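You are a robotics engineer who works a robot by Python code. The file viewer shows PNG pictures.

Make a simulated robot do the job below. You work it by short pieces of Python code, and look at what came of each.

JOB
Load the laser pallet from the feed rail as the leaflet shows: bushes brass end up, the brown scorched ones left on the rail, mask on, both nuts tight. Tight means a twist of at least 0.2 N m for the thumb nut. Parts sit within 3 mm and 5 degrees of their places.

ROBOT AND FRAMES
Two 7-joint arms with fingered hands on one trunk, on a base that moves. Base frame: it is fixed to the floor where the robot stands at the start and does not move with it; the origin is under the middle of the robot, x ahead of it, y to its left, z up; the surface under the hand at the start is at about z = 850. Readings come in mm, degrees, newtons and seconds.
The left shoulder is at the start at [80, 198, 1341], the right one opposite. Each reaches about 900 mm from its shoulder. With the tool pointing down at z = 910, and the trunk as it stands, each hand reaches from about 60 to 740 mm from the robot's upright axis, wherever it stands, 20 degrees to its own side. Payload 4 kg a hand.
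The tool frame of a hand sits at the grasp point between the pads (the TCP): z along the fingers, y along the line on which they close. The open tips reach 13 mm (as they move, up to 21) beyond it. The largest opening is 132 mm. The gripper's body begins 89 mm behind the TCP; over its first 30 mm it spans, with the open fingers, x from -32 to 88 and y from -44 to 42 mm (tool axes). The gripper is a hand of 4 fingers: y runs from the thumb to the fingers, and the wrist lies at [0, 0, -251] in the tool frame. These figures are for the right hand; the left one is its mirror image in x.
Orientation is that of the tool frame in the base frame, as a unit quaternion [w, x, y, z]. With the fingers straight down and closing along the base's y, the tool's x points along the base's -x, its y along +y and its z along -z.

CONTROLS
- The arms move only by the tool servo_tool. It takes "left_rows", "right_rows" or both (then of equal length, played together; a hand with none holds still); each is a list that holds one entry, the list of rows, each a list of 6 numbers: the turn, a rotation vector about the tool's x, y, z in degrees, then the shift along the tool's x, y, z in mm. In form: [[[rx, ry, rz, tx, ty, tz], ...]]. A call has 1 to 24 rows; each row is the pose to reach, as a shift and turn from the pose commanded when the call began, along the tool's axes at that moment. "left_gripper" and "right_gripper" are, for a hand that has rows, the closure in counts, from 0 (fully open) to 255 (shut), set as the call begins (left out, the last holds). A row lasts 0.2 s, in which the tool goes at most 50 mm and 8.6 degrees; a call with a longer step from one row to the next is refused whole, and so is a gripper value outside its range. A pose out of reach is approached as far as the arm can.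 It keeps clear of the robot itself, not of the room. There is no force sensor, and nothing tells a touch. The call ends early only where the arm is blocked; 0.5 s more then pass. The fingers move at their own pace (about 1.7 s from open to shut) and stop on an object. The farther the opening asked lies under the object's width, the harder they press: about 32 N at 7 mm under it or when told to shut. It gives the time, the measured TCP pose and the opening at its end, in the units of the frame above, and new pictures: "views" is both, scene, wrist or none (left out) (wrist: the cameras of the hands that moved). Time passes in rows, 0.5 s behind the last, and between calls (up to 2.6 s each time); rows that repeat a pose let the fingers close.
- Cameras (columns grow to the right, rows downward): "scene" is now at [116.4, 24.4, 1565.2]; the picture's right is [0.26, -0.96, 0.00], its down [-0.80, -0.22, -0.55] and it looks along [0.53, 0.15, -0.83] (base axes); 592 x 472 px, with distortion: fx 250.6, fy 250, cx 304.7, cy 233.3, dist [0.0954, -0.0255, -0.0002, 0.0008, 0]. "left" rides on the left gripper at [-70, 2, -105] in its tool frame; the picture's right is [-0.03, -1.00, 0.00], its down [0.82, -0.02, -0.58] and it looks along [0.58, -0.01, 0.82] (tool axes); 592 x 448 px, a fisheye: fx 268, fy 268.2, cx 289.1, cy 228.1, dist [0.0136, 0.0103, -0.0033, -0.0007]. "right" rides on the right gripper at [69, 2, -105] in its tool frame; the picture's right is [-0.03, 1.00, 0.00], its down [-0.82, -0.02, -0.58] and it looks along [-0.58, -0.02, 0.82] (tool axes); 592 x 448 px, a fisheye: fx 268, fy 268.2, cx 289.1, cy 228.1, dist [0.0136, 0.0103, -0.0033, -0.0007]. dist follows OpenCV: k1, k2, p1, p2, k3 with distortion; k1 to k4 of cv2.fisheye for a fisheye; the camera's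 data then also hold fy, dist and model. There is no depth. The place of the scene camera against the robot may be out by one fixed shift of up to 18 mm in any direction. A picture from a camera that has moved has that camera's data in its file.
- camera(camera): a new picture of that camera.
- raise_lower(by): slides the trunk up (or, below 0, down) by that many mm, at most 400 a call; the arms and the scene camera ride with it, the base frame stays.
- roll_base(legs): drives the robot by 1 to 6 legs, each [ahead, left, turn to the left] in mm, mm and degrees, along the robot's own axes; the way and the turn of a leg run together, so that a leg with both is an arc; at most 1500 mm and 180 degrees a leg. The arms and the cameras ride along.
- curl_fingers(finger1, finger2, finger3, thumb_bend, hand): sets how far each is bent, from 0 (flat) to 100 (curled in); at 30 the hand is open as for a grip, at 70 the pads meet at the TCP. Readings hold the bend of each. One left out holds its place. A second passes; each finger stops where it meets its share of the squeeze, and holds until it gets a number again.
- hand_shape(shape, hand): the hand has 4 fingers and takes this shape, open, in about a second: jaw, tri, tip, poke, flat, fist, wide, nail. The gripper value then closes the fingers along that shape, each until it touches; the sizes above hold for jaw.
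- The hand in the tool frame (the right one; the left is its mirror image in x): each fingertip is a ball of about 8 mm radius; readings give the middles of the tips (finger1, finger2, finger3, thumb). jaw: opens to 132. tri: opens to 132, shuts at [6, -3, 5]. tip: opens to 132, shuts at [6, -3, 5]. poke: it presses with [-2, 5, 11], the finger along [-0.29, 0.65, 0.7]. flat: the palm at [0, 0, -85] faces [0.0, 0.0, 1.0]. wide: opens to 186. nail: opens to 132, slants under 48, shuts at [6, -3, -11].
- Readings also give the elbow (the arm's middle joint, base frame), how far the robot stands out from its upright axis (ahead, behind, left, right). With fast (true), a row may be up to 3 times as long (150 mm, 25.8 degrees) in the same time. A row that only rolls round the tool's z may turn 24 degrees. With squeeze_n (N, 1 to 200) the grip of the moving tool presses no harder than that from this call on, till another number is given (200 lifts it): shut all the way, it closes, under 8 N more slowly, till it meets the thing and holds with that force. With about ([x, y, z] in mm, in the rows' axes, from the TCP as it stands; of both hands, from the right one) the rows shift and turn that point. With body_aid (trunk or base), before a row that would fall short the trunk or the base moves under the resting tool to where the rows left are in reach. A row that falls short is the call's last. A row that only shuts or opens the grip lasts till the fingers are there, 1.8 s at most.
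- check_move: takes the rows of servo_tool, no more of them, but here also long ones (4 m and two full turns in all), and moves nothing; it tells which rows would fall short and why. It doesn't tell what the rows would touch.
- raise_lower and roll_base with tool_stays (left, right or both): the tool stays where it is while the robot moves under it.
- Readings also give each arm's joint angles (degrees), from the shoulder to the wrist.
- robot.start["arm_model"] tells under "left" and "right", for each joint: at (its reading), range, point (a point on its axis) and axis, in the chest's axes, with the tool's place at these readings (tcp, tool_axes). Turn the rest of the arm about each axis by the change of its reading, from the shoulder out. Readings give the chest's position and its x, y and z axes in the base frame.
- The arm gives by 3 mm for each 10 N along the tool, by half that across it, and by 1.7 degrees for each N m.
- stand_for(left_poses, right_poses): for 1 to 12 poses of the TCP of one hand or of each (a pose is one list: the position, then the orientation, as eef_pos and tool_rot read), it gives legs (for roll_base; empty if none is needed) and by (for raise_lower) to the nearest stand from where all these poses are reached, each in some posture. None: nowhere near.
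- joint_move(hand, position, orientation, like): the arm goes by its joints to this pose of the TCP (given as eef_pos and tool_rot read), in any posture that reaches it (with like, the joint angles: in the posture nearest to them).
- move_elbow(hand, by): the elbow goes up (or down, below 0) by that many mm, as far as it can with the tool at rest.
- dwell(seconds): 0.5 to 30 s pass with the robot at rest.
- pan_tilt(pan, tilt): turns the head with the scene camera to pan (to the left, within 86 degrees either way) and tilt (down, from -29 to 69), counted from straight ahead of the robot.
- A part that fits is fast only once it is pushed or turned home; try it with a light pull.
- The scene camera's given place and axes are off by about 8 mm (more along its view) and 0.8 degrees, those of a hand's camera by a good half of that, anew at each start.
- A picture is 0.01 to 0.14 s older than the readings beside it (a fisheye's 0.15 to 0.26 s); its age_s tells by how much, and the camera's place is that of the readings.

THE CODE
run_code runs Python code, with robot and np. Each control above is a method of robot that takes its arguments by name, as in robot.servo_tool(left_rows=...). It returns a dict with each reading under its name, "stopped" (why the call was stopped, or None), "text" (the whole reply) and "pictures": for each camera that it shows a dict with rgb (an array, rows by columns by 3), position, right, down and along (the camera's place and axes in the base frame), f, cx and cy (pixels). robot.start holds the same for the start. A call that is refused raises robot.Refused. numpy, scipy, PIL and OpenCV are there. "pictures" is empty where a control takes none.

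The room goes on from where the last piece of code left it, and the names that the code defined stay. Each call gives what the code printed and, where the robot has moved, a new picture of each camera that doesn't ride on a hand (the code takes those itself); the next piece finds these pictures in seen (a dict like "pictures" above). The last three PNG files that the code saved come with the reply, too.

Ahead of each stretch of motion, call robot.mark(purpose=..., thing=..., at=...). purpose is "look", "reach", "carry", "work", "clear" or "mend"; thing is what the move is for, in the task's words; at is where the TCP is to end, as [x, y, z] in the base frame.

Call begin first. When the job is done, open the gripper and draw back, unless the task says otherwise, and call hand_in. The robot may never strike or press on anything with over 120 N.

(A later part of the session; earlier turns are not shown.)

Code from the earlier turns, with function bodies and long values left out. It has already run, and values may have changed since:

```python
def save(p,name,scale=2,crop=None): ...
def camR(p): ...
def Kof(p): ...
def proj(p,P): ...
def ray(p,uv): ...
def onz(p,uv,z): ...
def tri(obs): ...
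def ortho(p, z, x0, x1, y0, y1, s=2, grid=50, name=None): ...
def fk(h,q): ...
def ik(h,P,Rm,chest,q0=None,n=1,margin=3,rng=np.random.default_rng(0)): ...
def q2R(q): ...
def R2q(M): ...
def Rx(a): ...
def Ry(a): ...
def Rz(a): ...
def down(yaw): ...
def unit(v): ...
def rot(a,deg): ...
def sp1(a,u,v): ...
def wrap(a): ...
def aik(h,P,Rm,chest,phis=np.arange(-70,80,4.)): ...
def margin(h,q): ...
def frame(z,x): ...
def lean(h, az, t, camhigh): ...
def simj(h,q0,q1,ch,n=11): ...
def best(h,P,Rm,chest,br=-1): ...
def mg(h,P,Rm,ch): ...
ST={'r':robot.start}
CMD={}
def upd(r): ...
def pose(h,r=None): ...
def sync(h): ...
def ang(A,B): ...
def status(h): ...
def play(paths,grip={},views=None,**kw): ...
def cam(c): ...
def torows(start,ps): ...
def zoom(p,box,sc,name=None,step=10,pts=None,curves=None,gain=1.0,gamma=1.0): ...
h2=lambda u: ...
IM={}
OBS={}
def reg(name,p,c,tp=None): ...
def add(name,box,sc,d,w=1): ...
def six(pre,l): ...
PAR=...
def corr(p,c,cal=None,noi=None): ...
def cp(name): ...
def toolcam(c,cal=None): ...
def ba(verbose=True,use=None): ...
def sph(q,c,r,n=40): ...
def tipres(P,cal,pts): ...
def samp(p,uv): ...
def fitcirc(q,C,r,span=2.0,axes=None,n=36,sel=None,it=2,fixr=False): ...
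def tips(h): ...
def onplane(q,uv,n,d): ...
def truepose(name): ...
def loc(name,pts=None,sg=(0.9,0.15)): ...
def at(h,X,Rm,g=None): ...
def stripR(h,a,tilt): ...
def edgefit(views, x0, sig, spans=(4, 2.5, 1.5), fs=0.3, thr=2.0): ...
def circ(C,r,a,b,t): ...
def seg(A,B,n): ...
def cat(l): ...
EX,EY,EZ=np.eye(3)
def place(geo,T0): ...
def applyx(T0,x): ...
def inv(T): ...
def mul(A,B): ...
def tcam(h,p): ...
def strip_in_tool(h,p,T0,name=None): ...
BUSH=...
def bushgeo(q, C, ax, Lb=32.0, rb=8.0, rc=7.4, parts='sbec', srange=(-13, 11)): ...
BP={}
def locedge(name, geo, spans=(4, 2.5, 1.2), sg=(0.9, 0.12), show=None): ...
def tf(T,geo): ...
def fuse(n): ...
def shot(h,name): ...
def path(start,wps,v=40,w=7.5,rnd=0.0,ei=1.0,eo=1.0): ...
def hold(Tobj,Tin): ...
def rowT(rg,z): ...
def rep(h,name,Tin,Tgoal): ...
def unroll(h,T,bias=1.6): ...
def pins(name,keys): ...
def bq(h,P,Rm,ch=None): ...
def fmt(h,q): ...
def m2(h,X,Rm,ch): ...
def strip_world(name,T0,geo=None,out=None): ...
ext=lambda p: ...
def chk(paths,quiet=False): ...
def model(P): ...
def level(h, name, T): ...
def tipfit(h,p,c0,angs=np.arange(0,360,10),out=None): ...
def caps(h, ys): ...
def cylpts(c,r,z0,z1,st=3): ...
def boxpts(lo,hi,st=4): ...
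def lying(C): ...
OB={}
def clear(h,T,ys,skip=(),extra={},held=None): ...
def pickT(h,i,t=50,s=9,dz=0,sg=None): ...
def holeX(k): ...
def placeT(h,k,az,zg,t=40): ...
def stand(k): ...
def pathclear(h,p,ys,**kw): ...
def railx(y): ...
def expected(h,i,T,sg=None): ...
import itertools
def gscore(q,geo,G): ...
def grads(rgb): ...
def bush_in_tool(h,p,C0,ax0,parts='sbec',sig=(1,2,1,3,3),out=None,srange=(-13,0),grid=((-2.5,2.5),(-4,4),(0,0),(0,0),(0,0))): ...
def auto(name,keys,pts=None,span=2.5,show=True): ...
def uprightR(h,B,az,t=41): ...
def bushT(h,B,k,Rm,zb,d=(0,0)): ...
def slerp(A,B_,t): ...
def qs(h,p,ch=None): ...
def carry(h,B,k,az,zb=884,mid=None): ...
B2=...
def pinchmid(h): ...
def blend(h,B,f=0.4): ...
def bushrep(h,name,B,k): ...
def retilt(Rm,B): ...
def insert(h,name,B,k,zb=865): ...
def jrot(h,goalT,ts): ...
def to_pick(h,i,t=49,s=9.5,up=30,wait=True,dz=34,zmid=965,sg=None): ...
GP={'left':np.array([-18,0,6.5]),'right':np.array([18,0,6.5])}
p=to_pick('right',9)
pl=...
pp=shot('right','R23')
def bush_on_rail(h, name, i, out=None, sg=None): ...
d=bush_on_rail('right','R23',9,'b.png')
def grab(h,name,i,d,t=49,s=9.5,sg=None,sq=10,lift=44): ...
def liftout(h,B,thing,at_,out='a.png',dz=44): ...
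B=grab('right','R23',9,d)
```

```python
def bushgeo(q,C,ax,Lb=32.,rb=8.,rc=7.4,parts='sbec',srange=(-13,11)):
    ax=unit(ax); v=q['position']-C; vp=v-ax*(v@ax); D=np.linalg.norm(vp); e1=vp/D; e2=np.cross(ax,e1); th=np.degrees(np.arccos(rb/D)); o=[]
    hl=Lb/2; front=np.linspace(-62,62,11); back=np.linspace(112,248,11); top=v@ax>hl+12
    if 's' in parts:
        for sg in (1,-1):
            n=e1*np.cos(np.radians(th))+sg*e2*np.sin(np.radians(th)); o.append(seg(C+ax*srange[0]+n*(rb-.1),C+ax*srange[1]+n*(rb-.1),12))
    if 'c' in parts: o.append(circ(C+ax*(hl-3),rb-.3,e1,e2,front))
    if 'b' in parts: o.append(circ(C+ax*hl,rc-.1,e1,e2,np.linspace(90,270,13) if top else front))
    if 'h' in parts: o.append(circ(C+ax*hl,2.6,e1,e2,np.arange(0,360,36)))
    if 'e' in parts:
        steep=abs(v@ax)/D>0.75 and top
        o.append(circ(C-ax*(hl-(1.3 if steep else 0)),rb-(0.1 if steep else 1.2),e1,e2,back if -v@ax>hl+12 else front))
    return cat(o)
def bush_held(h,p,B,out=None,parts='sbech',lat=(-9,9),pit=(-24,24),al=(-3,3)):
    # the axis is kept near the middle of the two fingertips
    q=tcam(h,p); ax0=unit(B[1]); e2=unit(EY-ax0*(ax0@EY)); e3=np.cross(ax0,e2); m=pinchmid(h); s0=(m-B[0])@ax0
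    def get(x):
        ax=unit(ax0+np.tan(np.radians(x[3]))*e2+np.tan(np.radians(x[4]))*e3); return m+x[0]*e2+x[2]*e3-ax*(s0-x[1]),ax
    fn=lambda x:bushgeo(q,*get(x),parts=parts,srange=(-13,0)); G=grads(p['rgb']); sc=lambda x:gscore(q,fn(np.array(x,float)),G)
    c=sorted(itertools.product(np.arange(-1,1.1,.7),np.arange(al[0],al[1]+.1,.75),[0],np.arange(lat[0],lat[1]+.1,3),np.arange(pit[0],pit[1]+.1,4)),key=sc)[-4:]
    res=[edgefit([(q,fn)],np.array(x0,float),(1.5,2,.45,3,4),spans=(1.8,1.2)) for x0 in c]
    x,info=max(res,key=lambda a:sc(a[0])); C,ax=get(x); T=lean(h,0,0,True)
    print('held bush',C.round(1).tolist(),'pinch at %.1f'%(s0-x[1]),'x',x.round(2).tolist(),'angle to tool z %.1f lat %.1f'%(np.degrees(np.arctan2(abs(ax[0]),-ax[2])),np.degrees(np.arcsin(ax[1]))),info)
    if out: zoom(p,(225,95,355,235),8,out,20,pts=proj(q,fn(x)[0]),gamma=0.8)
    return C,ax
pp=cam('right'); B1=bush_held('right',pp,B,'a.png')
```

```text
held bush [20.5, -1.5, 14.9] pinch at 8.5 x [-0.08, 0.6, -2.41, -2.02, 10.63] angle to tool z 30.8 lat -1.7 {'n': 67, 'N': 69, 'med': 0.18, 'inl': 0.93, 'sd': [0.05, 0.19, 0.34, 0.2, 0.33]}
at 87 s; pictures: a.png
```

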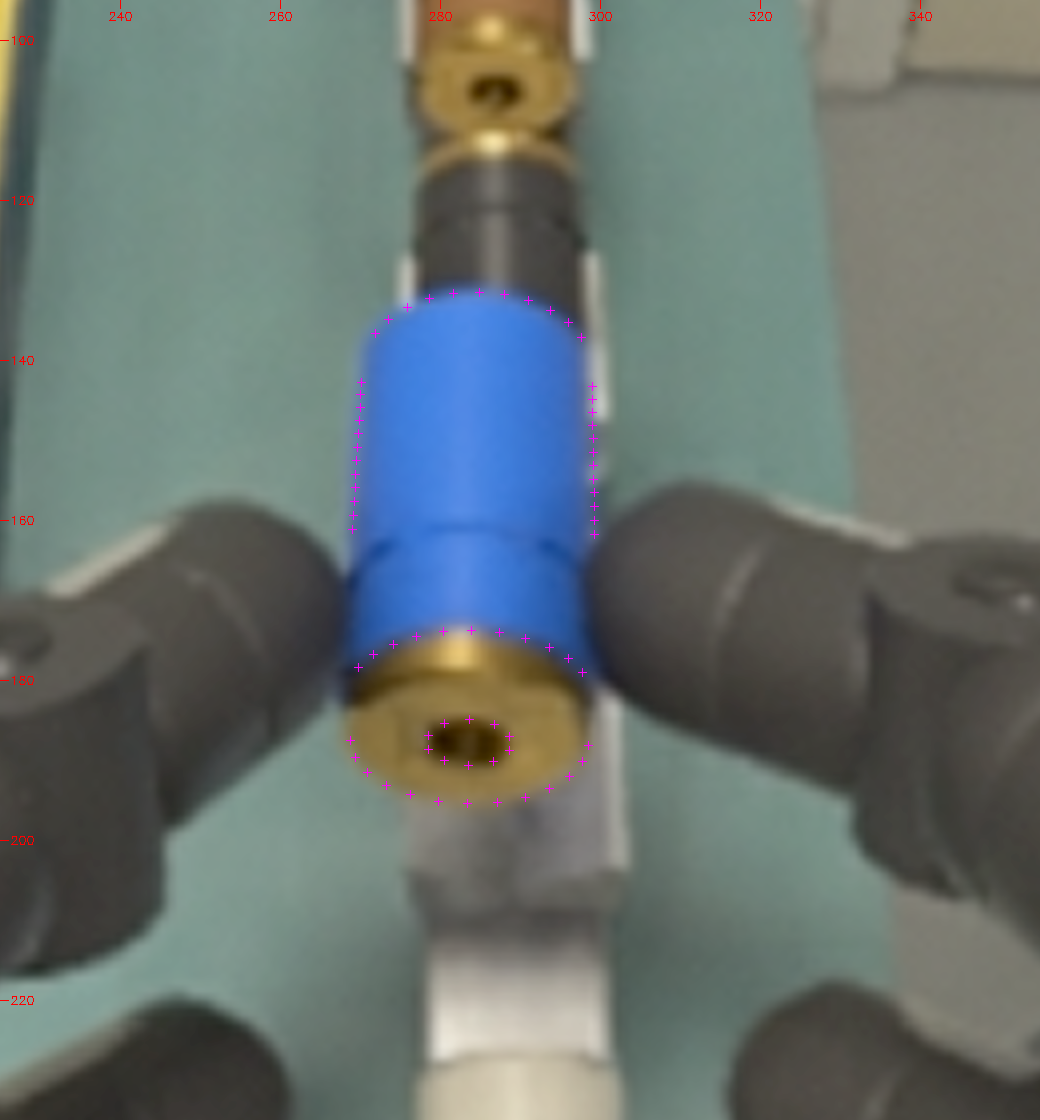

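```python
_t=ST['r']['right_fingertips']; ST['r']['right_fingertips']=[[17.9,9.6,6.6],[0,0,0],[0,0,0],[19.2,-16.3,8.2]]
Bt=bush_held('right',IM['R20']['p'],B2,lat=(-3,3),pit=(-4,4)); P_,R_=truepose('R21'); f=P_+R_@(Bt[0]-16*Bt[1]); print('first bush in its hole: foot off',(f-holeX('X1'))[:2],'tilt',np.degrees((R_@Bt[1])[:2]))
ST['r']['right_fingertips']=_t
def carry(h,B,k,az,zb=884):
    Rm=uprightR(h,B,az); goal=bushT(h,B,k,Rm,zb); P0,R0_=CMD[h]; G0=P0+R0_@GP[h]; G1=goal[0]+Rm@GP[h]; w=[]
    ts=(0.2,0.4,0.6,0.8,0.93)
    for t,Rt,z in zip(ts,jrot(h,goal,ts),(958,962,960,952,935)):
        f=min(1,t*1.05); X=G0*(1-f)+G1*f; X[2]=z; w.append(at(h,X,Rt))
    w+=[(goal[0]+[0,0,9],Rm,16),goal+(8,)]
    p=path(CMD[h],w,v=35,w=8.2,rnd=0.8,eo=2.2); return p+[p[-1]],Rm
p,Rm=carry('right',B1,'X2',125); qs('right',p); pathclear('right',p,[13,23,23,16])
if chk({'right':p}):
    r=play({'right':p},squeeze_n=13); print(tips('right')[[0,3]],r['right_finger_gap'])
    pp=shot('right','R24'); B2=bush_held('right',pp,B1,'a.png',lat=(-6,6),pit=(-12,12))
    auto('R24',['X3','X4','Y1','Y2','Y3','Z1','Z2','Z3']); zoom(pp,(100,0,480,300),4,'b.png',20,gamma=0.8,pts=proj(cp('R24'),[model(PAR)[k] for k in OBS['R24']]))
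```

```text
held bush [22.5, -2.1, 13.9] pinch at 7.6 x [0.51, 0.01, -1.1, -0.18, 0.05] angle to tool z 39.5 lat -5.5 {'n': 66, 'N': 69, 'med': 0.18, 'inl': 0.91, 'sd': [0.05, 0.18, 0.35, 0.19, 0.37]}
first bush in its hole: foot off [-0.2 -1.3] tilt [-0.2  0.2]
margins [12, 11, 15, 17, 18, 22, 22, 26, 26, 27, 31, 31, 35, 35, 39, 43, 47, 49, 47, 46, 46, 46, 46] q5 [82, 86, 94, 97, 102, 108, 114, 117] q7 [-16, 2, 26, 45, 63, 85, 106, 114]
least clearance (8.0, 'b8', 'f22') row 1 of 23
23 rows: every row is in reach
right t 92.2 P [682.6 235.9 922.8] err [ 0.7  1.2 -0.5] rot err [-0.1 -0.2  0.3] gap 13.8 q [ -8.   -1.6  26.7  78.1 117.4 108.3 114.3] stopped None
[[ 18.8  12.9   8.3]
 [ 19.8 -16.3   5. ]] 13.8
held bush [21.2, -2.1, 14.9] pinch at 8.1 x [-0.1, -0.34, -2.85, 3.74, -1.79] angle to tool z 32.6 lat 2.0 {'n': 59, 'N': 69, 'med': 0.15, 'inl': 0.95, 'sd': [0.05, 0.27, 0.38, 0.2, 0.35]}
X3 [0.0, -0.4] 17.0 0.06 ; X4 [0.1, -0.4] 17.1 0.05 ; Y1 [-0.0, -0.4] 16.8 0.1 ; Y2 [-0.1, -0.3] 16.9 0.06 ; Y3 [0.1, -0.2] 17.0 0.05 ; Z1 [-0.0, -0.4] 16.9 0.05 ; Z2 [-0.0, -0.3] 17.0 0.06 ; Z3 [-0.0, -0.2] 17.4 0.07 ;
at 92 s; pictures: scene, a.png, b.png
```

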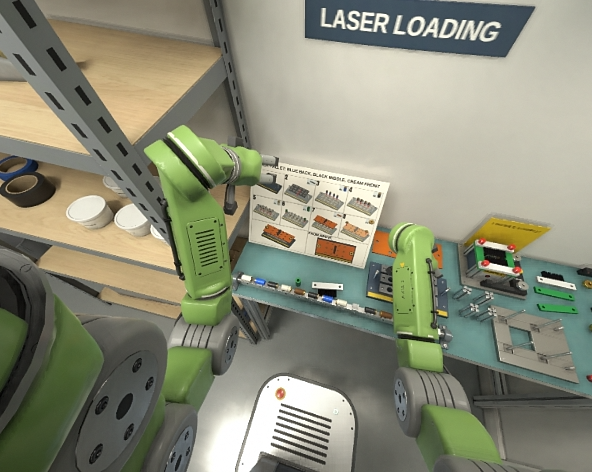

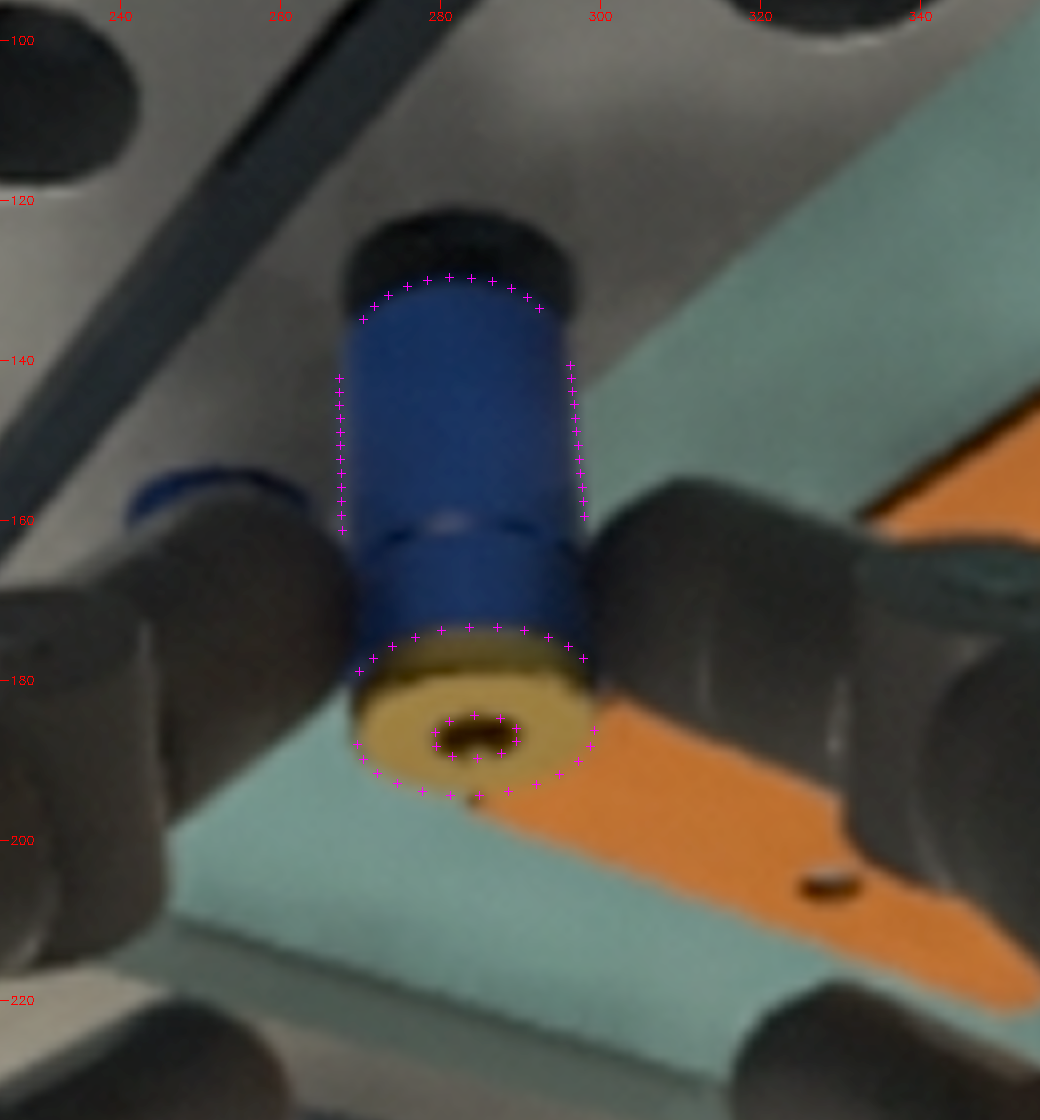

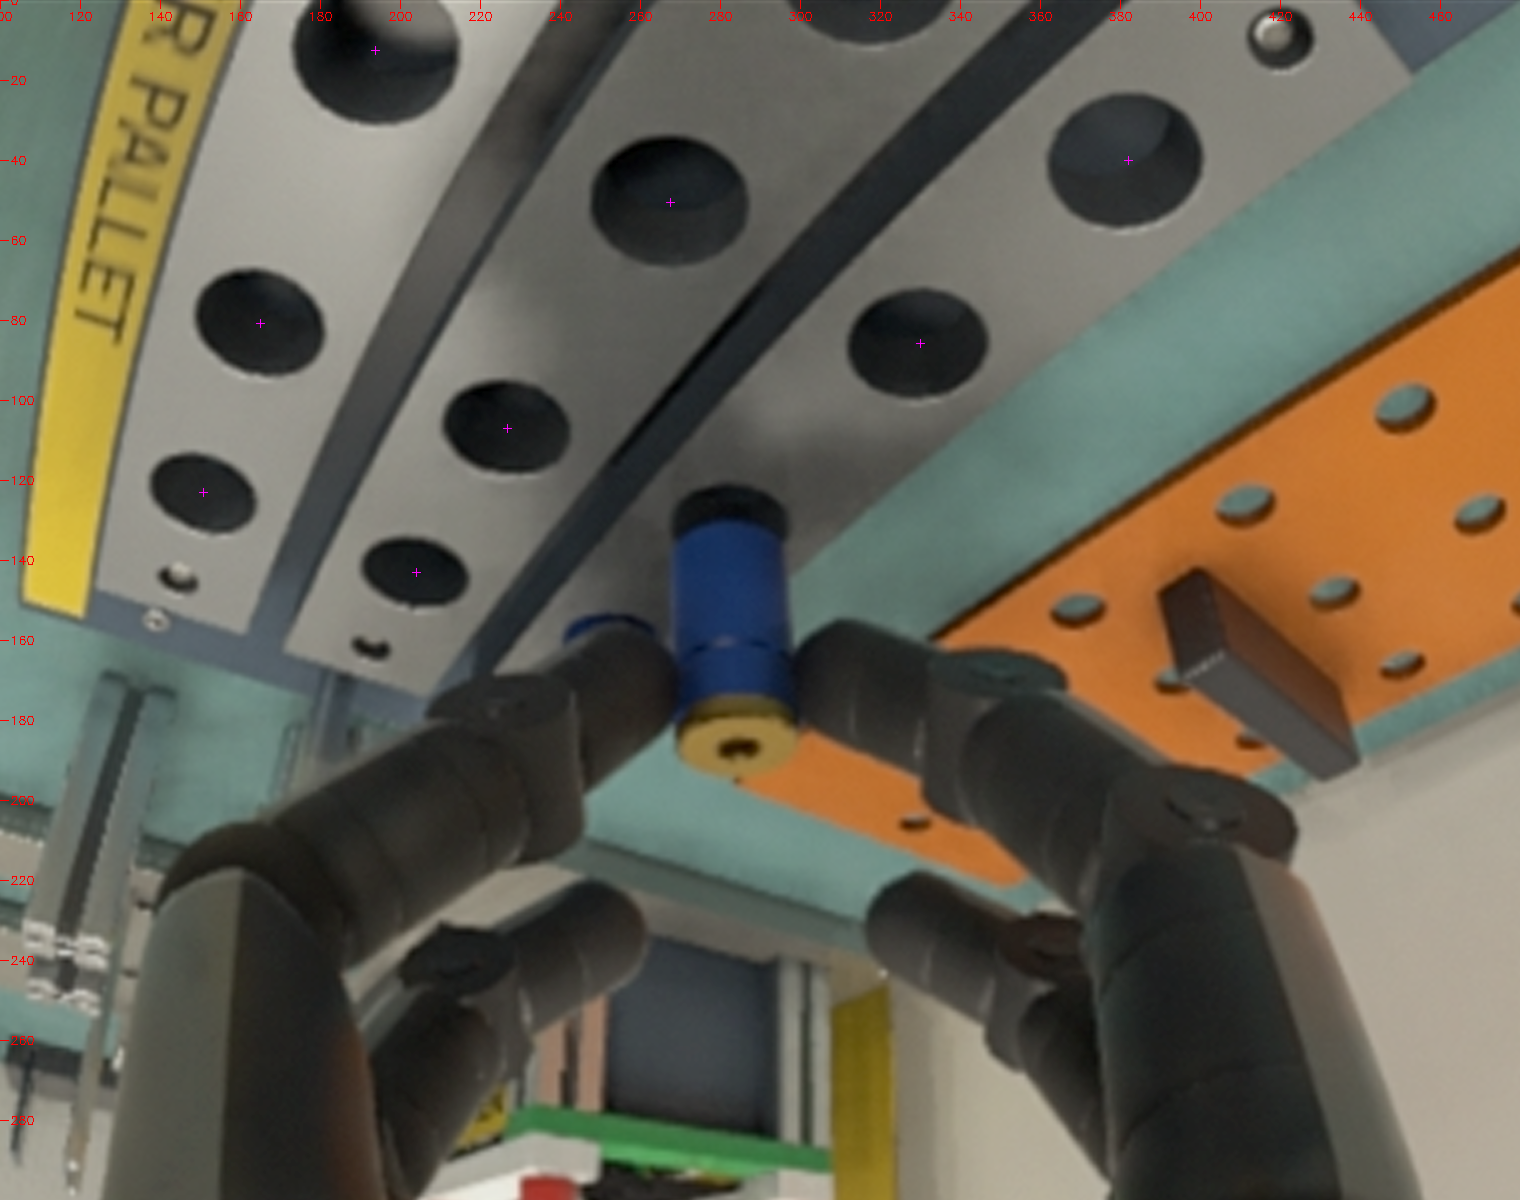

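```python
def unbias(h,B,b=1.0): return B[0]+unit(toolcam(h)['position']-B[0])*b,B[1]
def footcheck(h,name,B,k,keys,out='a.png'):
    pp=shot(h,name); B4=bush_held(h,pp,B,out,parts='bch',lat=(0,0),pit=(-4,4),al=(-2,2))
    auto(name,keys,show=False); loc(name,sg=(2,.15)); return bushrep(h,name,(B4[0],B4[1]),k)
loc('R24'); B3=unbias('right',B2,1.2); bushrep('right','R24',B3,'X2')
r=insert('right','R24',B3,'X2'); print(tips('right')[[0,3]])
footcheck('right','R25',B2,'X2',['X3','X4','Y1','Y2','Y3','Z1','Z2'])
```

```text
loc R24 [0.05, 0.31, -0.08, 0.05, 0.01, 0.09] rms 0.09
bush foot [672.8 243.  884. ] off [-1.54, 1.44] tilt [3.9, 0.7] true-cmd [0.9, 0.8, -0.4]
least clearance (5.0, 'stripX', 'th2') row 0 of 1
right t 93.8 P [681.1 234.1 904.3] err [-0.5  0.6 -0. ] rot err [-0.2  0.1 -0.1] gap 13.8 q [ -7.8  -3.6  23.8  80.3 121.2 100.2 121.1] stopped None
[[ 18.8  12.9   8.3]
 [ 19.8 -16.3   5. ]]
held bush [20.1, -2.0, 17.0] pinch at 9.2 x [-0.06, -1.19, -4.78, -0.48, 0.77] angle to tool z 31.8 lat 1.5 {'n': 33, 'N': 34, 'med': 0.18, 'inl': 0.97, 'sd': [0.11, 0.73, 1.27, 0.87, 0.91]}
loc R25 [0.1, 0.2, 0.67, 0.06, -0.07, 0.1] rms 0.12
bush foot [675.4 239.7 863.9] off [1.07, -1.86] tilt [-0.8, 0.5] true-cmd [-1.0, 0.7, 0.8]
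at 94 s; pictures: scene, a.png
```

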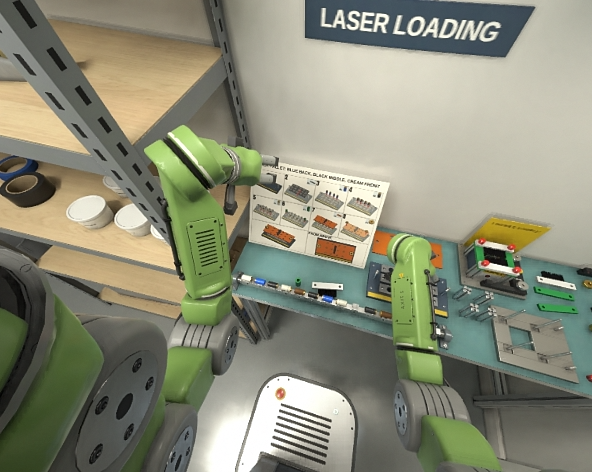

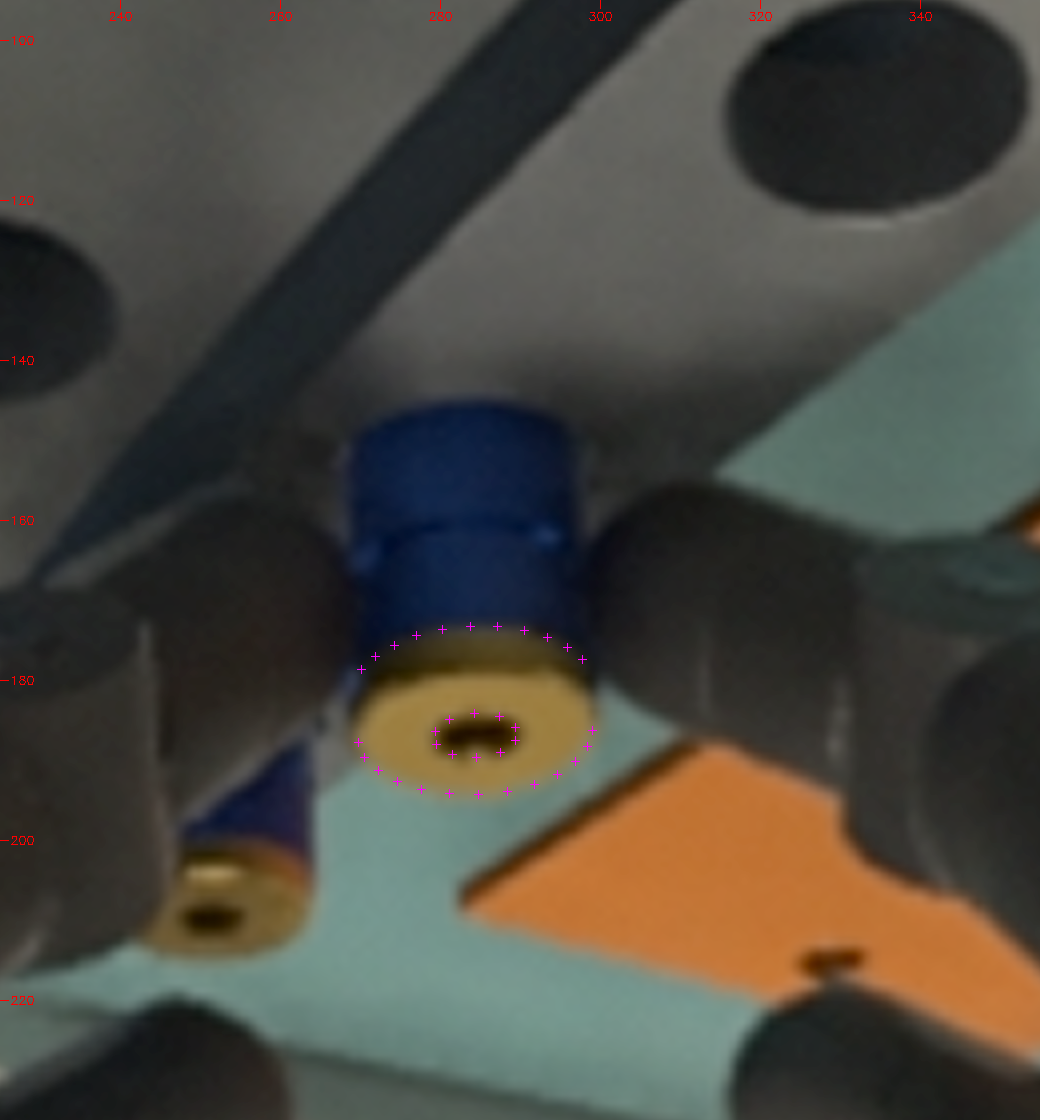

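```python
def next_pick(h,k,i,name,thing,other=None,gr=198,t=49,pre='a.png',**kw):
    if k: OB[k]=stand(k)
    p=to_pick(h,i,t=t,**kw); qs(h,p); pathclear(h,p[2:],[23]*4)
    ps={h:p}
    if other: ps[other[0]]=other[1]
    if not chk(ps,True): return None
    robot.mark(purpose='reach',thing=thing,at=[float(v) for v in pickT(h,i,t)[0]])
    play(ps,grip={h:gr}); shot(h,name); return bush_on_rail(h,name,i,pre)
d=next_pick('right','X2',7,'R26','blue bush')
zoom(cam('scene'),(350,240,470,340),8,'b.png',20)
```

```text
margins [42, 42, 44, 46, 49, 46, 41, 37, 35, 31, 30, 28, 25, 23, 22, 18, 15, 14, 9, 8, 9, 7, 7, 8, 10, 10, 10] q5 [121, 117, 108, 100, 98, 94, 89, 86, 89] q7 [121, 111, 87, 64, 50, 31, 11, -8, -8]
least clearance (8.1, 'b6', 'f32') row 23 of 25
right t 100.6 P [517.3 525.6 923.8] err [ 0.9  0.7 -0.9] rot err [-0.2  0.2 -0. ] gap 30.9 q [-54.3  28.3  33.8  10.6  90.4 149.6  -8.3] stopped None
bush in tool [1.39, -0.14, 38.01] shift(lat,along,norm) tilt(lat,pitch) [-0.49, -2.55, -0.23, -0.03, -0.14] {'n': 54, 'N': 59, 'med': 0.18, 'inl': 0.98, 'sd': [0.05, 0.16, 0.35, 0.17, 0.23]}
bush offset [0.47, -2.55, -0.21] true-cmd [0.6, 0.9, -1.1]
at 101 s; pictures: scene, a.png, b.png
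```

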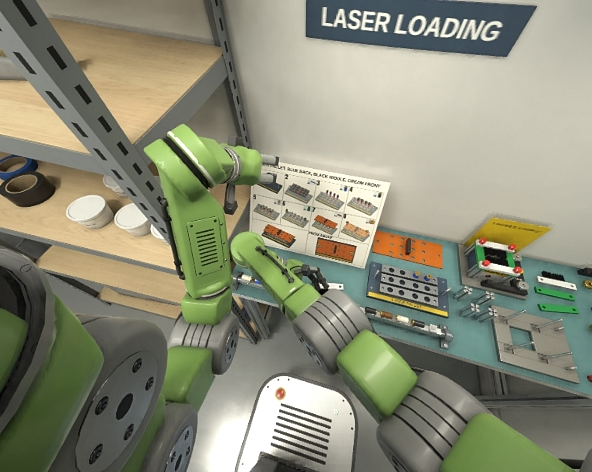

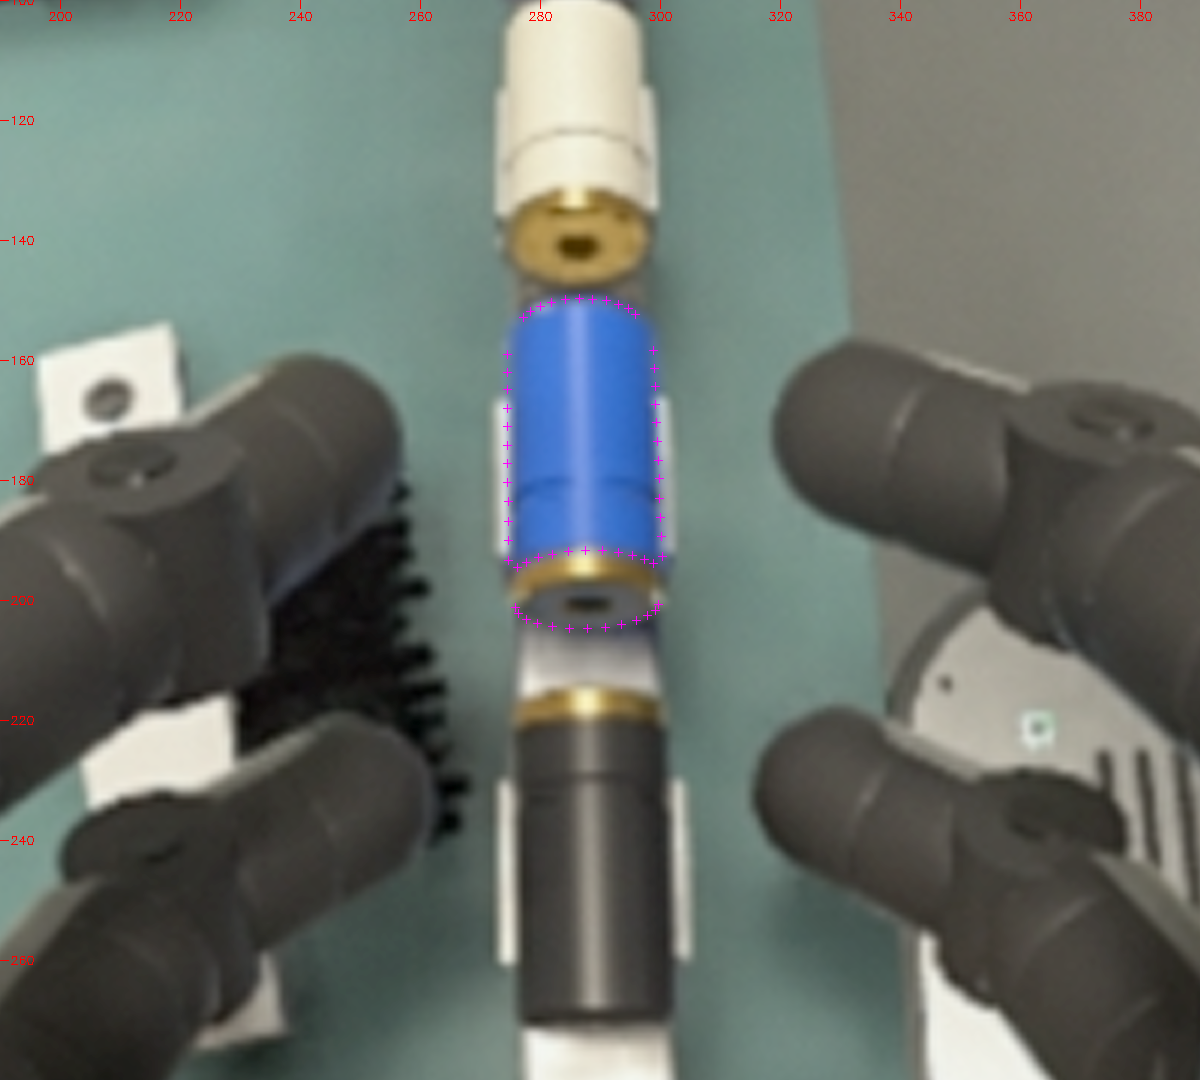

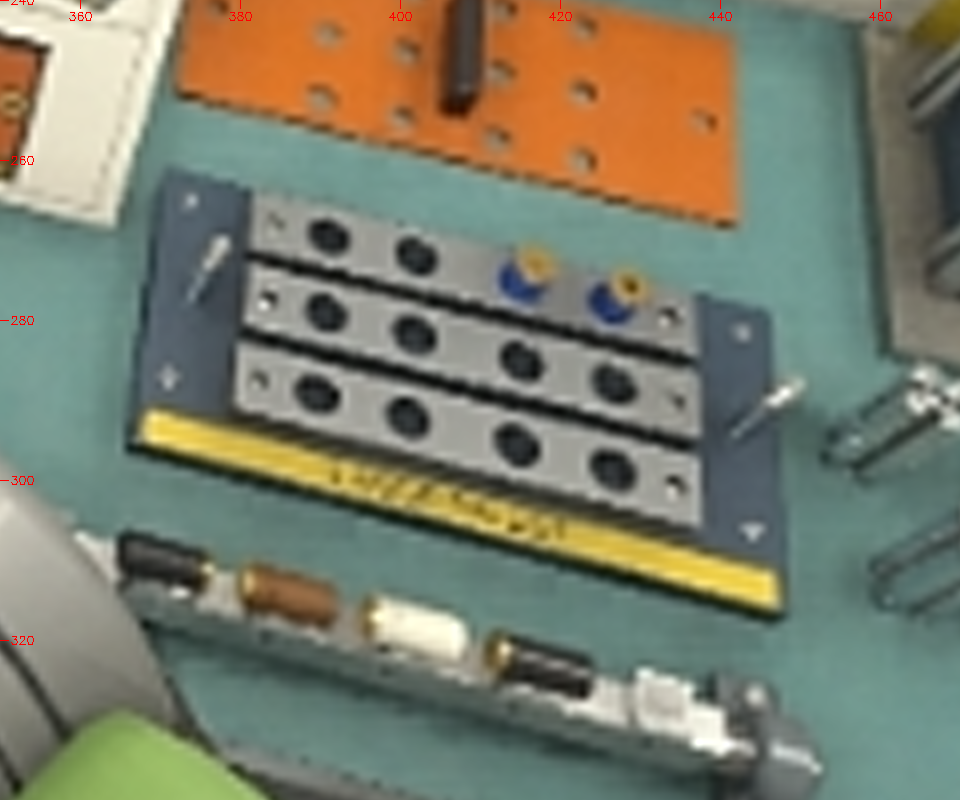

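```python
def liftout(h,B,thing,at_,out='a.png',dz=44,wait=2):
    robot.mark(purpose='carry',thing=thing,at=[float(v) for v in at_])
    P0,R0_=CMD[h]; p=[CMD[h]]*wait+path(CMD[h],[(P0+[0,0,8],R0_,7),(P0+[0,0,dz],R0_,22)],rnd=0.4,eo=1)
    r=play({h:p}); print(tips(h)[[0,3]].tolist(),r[h+'_finger_gap'])
    return bush_held(h,cam(h),B,out,pit=(-8,16))
def to_hole(h,B1,k,az,name,keys,other=None):
    p,Rm=carry(h,B1,k,az); qs(h,p); c=pathclear(h,p,[14,23,23,16]); ps={h:p}
    if other: ps[other[0]]=other[1]
    if c<1 or not chk(ps,True): return None
    r=play(ps); print(tips(h)[[0,3]].tolist(),r[h+'_finger_gap'])
    pp=shot(h,name); B2=bush_held(h,pp,B1,'b.png',lat=(-6,6),pit=(-8,8))
    auto(name,keys); loc(name); bushrep(h,name,unbias(h,B2,BIAS[h]),k)
    zoom(pp,(100,0,480,300),3,'c.png',20,gamma=0.8,pts=proj(cp(name),[model(PAR)[k] for k in OBS[name]])); return B2
BIAS={'right':1.2,'left':0.5}
B=grab('right','R26',7,d,sq=12); B1=liftout('right',B,'blue bush',[681,275,905]); del OB['b7']
if 11<ST['r']['right_finger_gap']<16.5: B2=to_hole('right',B1,'X3',125,'R27',['X4','Y1','Y2','Y3','Y4','Z1','Z2','Z3'])
```

```text
right t 101.8 P [517.5 523.  892.7] err [0.7 0.6 2. ] rot err [-0.1 -0.1 -0.1] gap 30.9 q [-54.2  33.4  19.4  17.1  95.4 143.6  -2.1] stopped None
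[[18.2, 14.8, 6.9], [17.6, -17.4, 4.3]] [66.0, 61.0, 61.0, 64.0] 15.8
bush in tool [21.82, 0.18, 13.63] shift(lat,along,norm) tilt(lat,pitch) [0.27, 1.61, -1.81, 0.13, -0.1] {'n': 59, 'N': 59, 'med': 0.17, 'inl': 0.97, 'sd': [0.06, 0.17, 0.34, 0.22, 0.3]}
right t 104.8 P [516.6 524.3 937.3] err [-0.2  1.9  2.6] rot err [ 0. -0.  0.] gap 12.9 q [-54.2  25.   40.9   8.4  87.5 152.3 -11.4] stopped None
[[17.8, 13.0, 6.7], [19.2, -15.9, 5.6]] 12.9
held bush [21.3, -1.4, 16.0] pinch at 9.3 x [-0.16, -1.47, -3.92, -1.65, 2.97] angle to tool z 38.1 lat -1.5 {'n': 66, 'N': 69, 'med': 0.19, 'inl': 0.92, 'sd': [0.06, 0.18, 0.37, 0.23, 0.4]}
margins [10, 9, 10, 14, 14, 17, 19, 22, 25, 27, 30, 31, 35, 36, 40, 43, 45, 49, 51, 47, 47, 47, 47] q5 [85, 86, 88, 94, 97, 102, 106, 109] q7 [-10, 8, 28, 53, 72, 95, 117, 124]
least clearance (8.4, 'b6', 'f22') row 0 of 23
right t 109.8 P [678.9 276.8 928. ] err [-1.2 -0.3  2.3] rot err [ 0.1 -0.1  0.2] gap 12.8 q [-17.2  -0.8  22.4  80.2 108.7 108.6 123.1] stopped None
[[17.8, 13.0, 6.7], [19.1, -15.0, 4.3]] 12.8
held bush [21.7, -1.5, 13.9] pinch at 8.7 x [-0.08, 1.33, -2.72, 4.18, -0.66] angle to tool z 38.8 lat 2.7 {'n': 61, 'N': 69, 'med': 0.2, 'inl': 0.92, 'sd': [0.07, 0.21, 0.39, 0.25, 0.39]}
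X4 [-0.0, -0.4] 16.9 0.05 ; Y1 [-0.1, -0.2] 16.6 0.2 BAD; Y2 [-0.1, -0.1] 16.6 0.1 ; Y3 [-0.1, -0.1] 16.9 0.1 ; Y4 [-0.1, -0.2] 17.0 0.05 ; Z1 [-0.1, -0.2] 16.6 0.15 ; Z2 [-0.1, -0.2] 16.7 0.06 ; Z3 [-0.1, -0.2] 17.0 0.05 ; 
loc R27 [0.08, 0.26, 0.02, -0.01, 0.01, 0.01] rms 0.07
bush foot [671.  282.8 887.9] off [-3.5, 1.33] tilt [3.7, 1.8] true-cmd [-0.9, -0.3, 1.9]
at 110 s; pictures: scene, a.png, b.png, c.png
```

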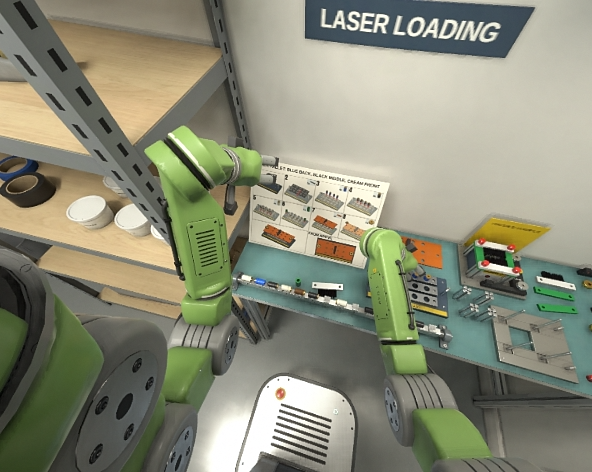

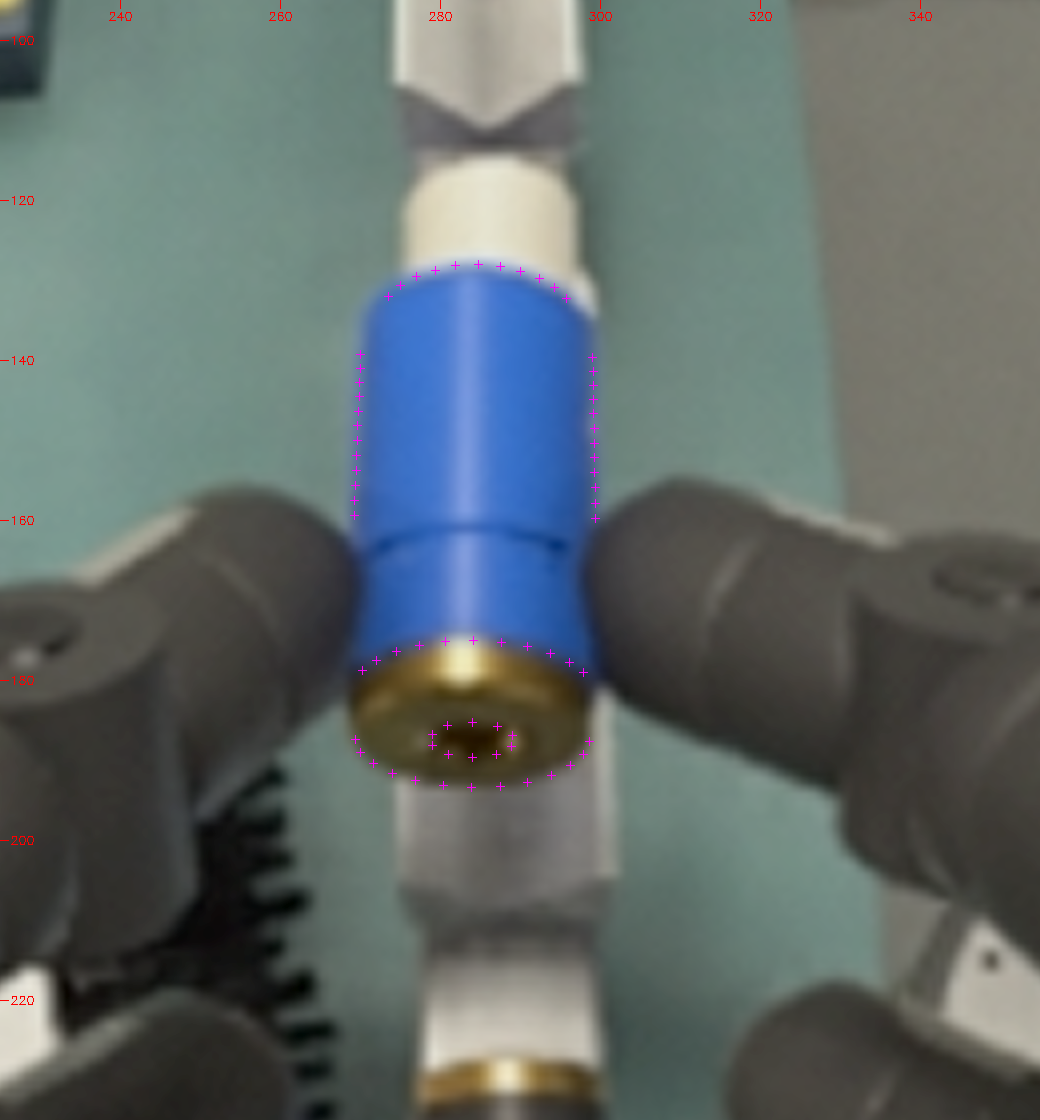

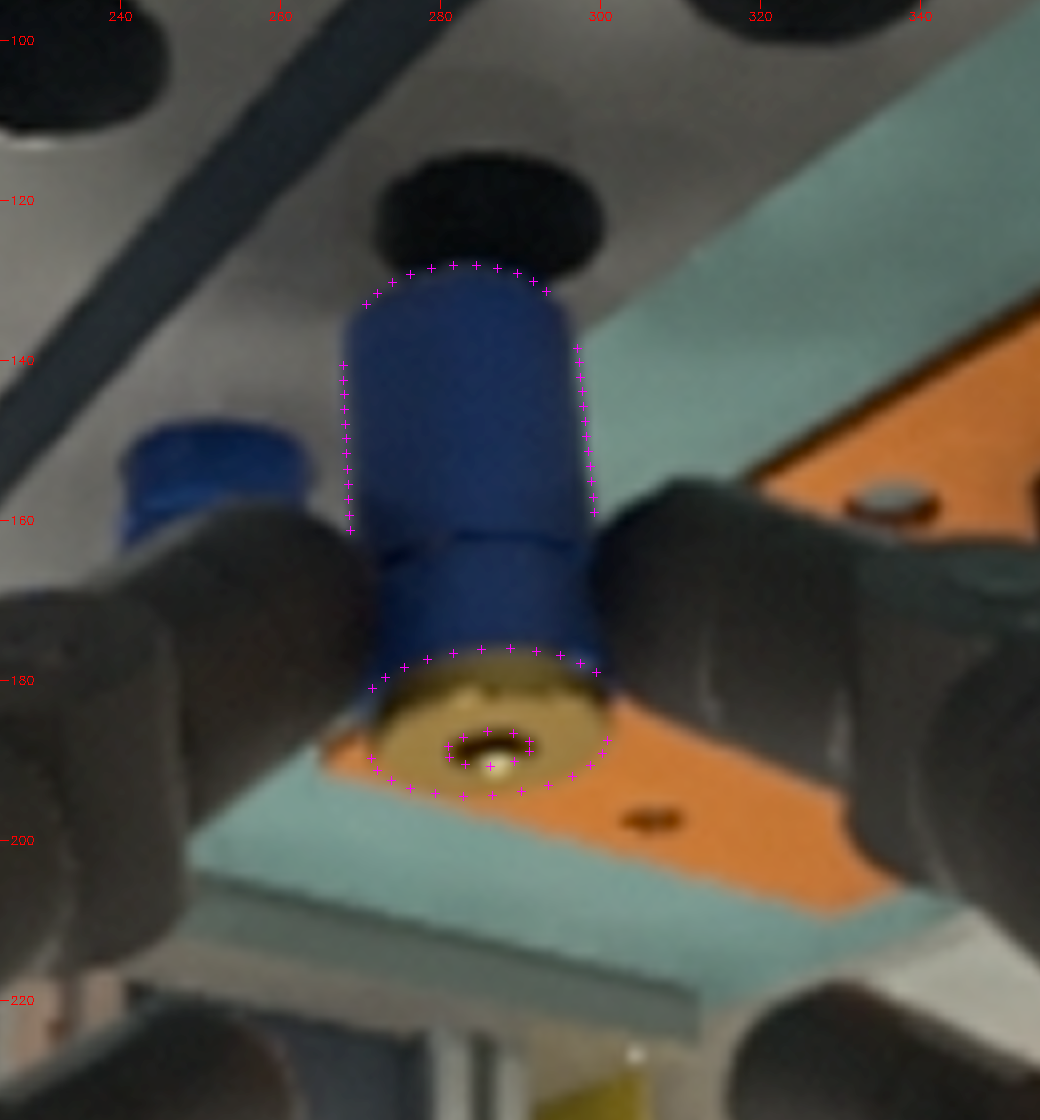

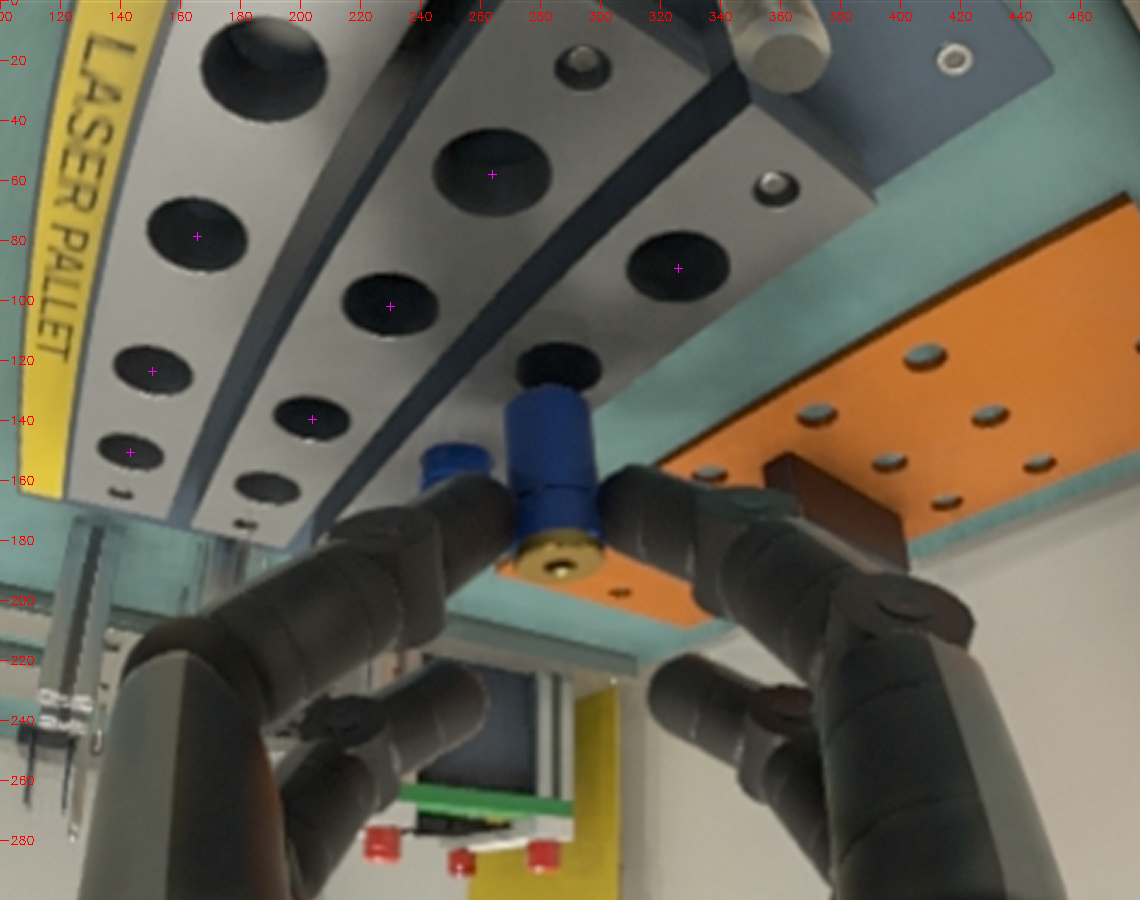

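```python
def seat(h,name,B2,k,name2,keys,zb=865):
    B3=unbias(h,B2,BIAS[h]); r=insert(h,name,B3,k,zb); print(tips(h)[[0,3]].tolist())
    pp=shot(h,name2); auto(name2,keys,show=False); loc(name2,sg=(2,.15)); bushrep(h,name2,B3,k)
    q=tcam(h,pp); zoom(pp,(225,95,355,235),6,'a.png',20,pts=proj(q,bushgeo(q,*B2,parts='bch')[0]),gamma=0.7)
seat('right','R27',B2,'X3','R28',['X4','Y2','Y3','Y4','Z1','Z2','Z3'])
```

```text
least clearance (4.1, 'stripX', 'th2') row 0 of 1
right t 111.7 P [680.2 275.3 904.3] err [ 0.1  1.1 -0.6] rot err [-0.2  0.1 -0.1] gap 12.8 q [-16.6  -1.8  19.   81.  113.2  99.9 131.2] stopped None
[[17.8, 13.0, 6.7], [19.1, -15.0, 4.3]]
loc R28 [0.78, -0.2, -0.6, 0.01, 0.03, 0.01] rms 0.10
bush foot [674.9 281.5 864.2] off [0.38, 0.01] tilt [0.1, 0.1] true-cmd [0.4, 0.1, -0.7]
at 112 s; pictures: scene, a.png
```

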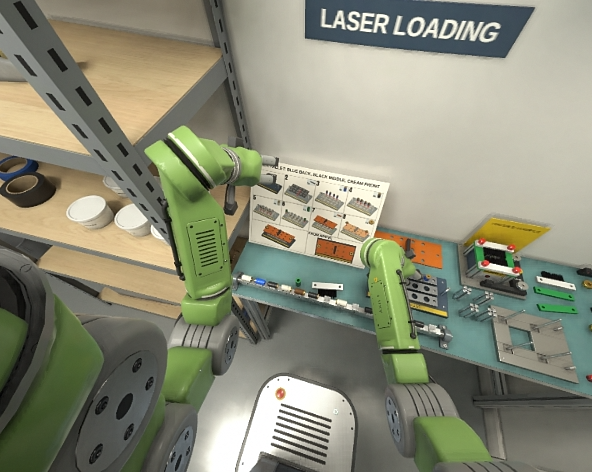

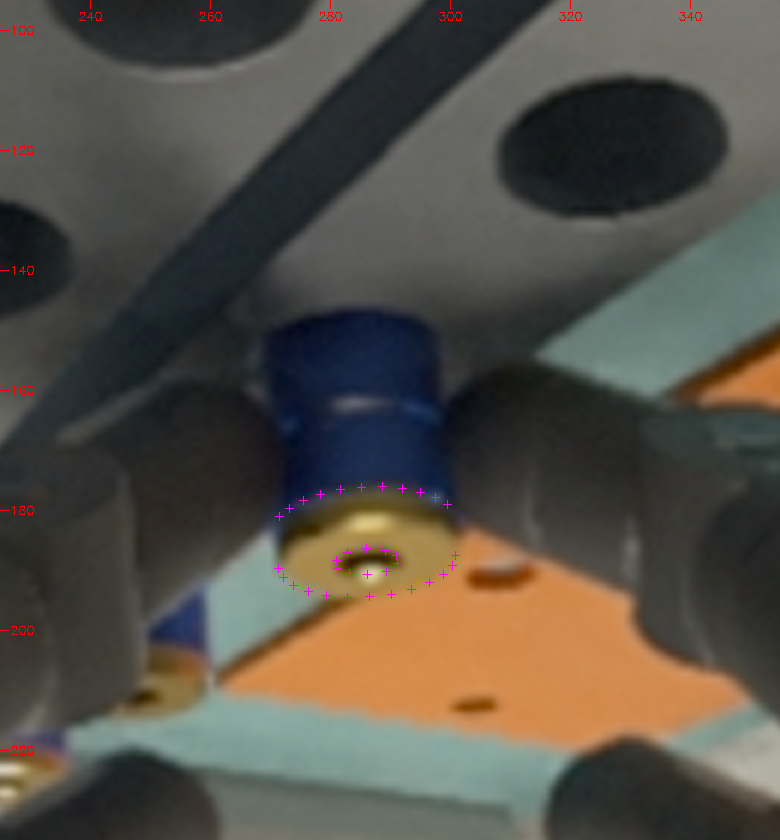

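```python
def mm(h,T,ch,dzs=(0,34)):
    v=[]
    for dz in dzs:
        q=bq(h,T[0]+[0,0,dz],T[1],ch); v.append(-1 if q is None else int(margin(h,q)))
    return min(v)
print('L1 L3 L6 L10 flip(2) | X4 Y1 Y3 Z1 | R13 R12 R8 | Y4 Z4')
for x in (130,160,185):
    for y in (330,360,385):
        for z in (1370,1408):
            ch=np.array([x,y,z])
            o=[mm('left',pickT('left',i),ch) for i in (1,3,6,10)]+[mm('left',at('left',BP[2],down(a)),ch) for a in (-90,90)]+['|']
            o+=[mm('left',placeT('left',k,225,888),ch) for k in ('X4','Y1','Y3','Z1')]+['|']+[mm('right',pickT('right',i),ch) for i in (13,12,8)]+['|']+[mm('right',placeT('right',k,135,888),ch) for k in ('Y4','Z4')]
            print(x,y,z,*o)
```

```text
L1 L3 L6 L10 flip(2) | X4 Y1 Y3 Z1 | R13 R12 R8 | Y4 Z4
130 330 1370 44 31 14 3 23 21 | 36 26 35 29 | 7 2 -1 | 40 39
130 330 1408 45 37 24 11 29 29 | 29 15 27 21 | 11 10 -1 | 33 35
130 360 1370 39 28 13 1 22 20 | 32 18 31 25 | 8 6 -1 | 45 42
130 360 1408 44 34 20 8 29 29 | 25 4 23 13 | 12 11 -1 | 37 36
130 385 1370 35 24 13 3 21 20 | 31 7 29 17 | 10 7 -1 | 44 41
130 385 1408 41 29 20 10 29 29 | 21 -1 19 2 | 16 11 -1 | 38 37
160 330 1370 41 29 10 -1 21 19 | 40 29 38 32 | 3 -1 -1 | 39 36
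160 330 1408 44 33 20 7 29 29 | 32 18 30 21 | 10 6 -1 | 36 35
160 360 1370 37 25 8 -1 20 19 | 35 21 34 24 | 8 1 -1 | 42 38
160 360 1408 43 29 16 5 29 29 | 28 14 26 16 | 13 9 -1 | 36 35
160 385 1370 34 23 8 1 19 19 | 32 17 30 20 | 5 5 4 | 42 38
160 385 1408 37 27 16 7 29 26 | 23 -1 22 8 | 15 12 -1 | 37 37
185 330 1370 38 25 9 -1 19 19 | 39 29 35 29 | 0 -1 -1 | 37 32
185 330 1408 40 31 16 3 29 27 | 31 21 30 24 | 7 3 -1 | 35 34
185 360 1370 37 21 4 -1 19 19 | 39 25 34 28 | 3 -1 -1 | 39 36
185 360 1408 40 26 14 4 28 24 | 31 17 25 20 | 11 5 -1 | 36 37
185 385 1370 30 19 5 -1 19 17 | 34 20 34 24 | 2 1 1 | 39 35
185 385 1408 36 24 12 6 25 23 | 26 9 25 11 | 12 8 -1 | 37 39
at 112 s; pictures: none, as the robot has not moved
```

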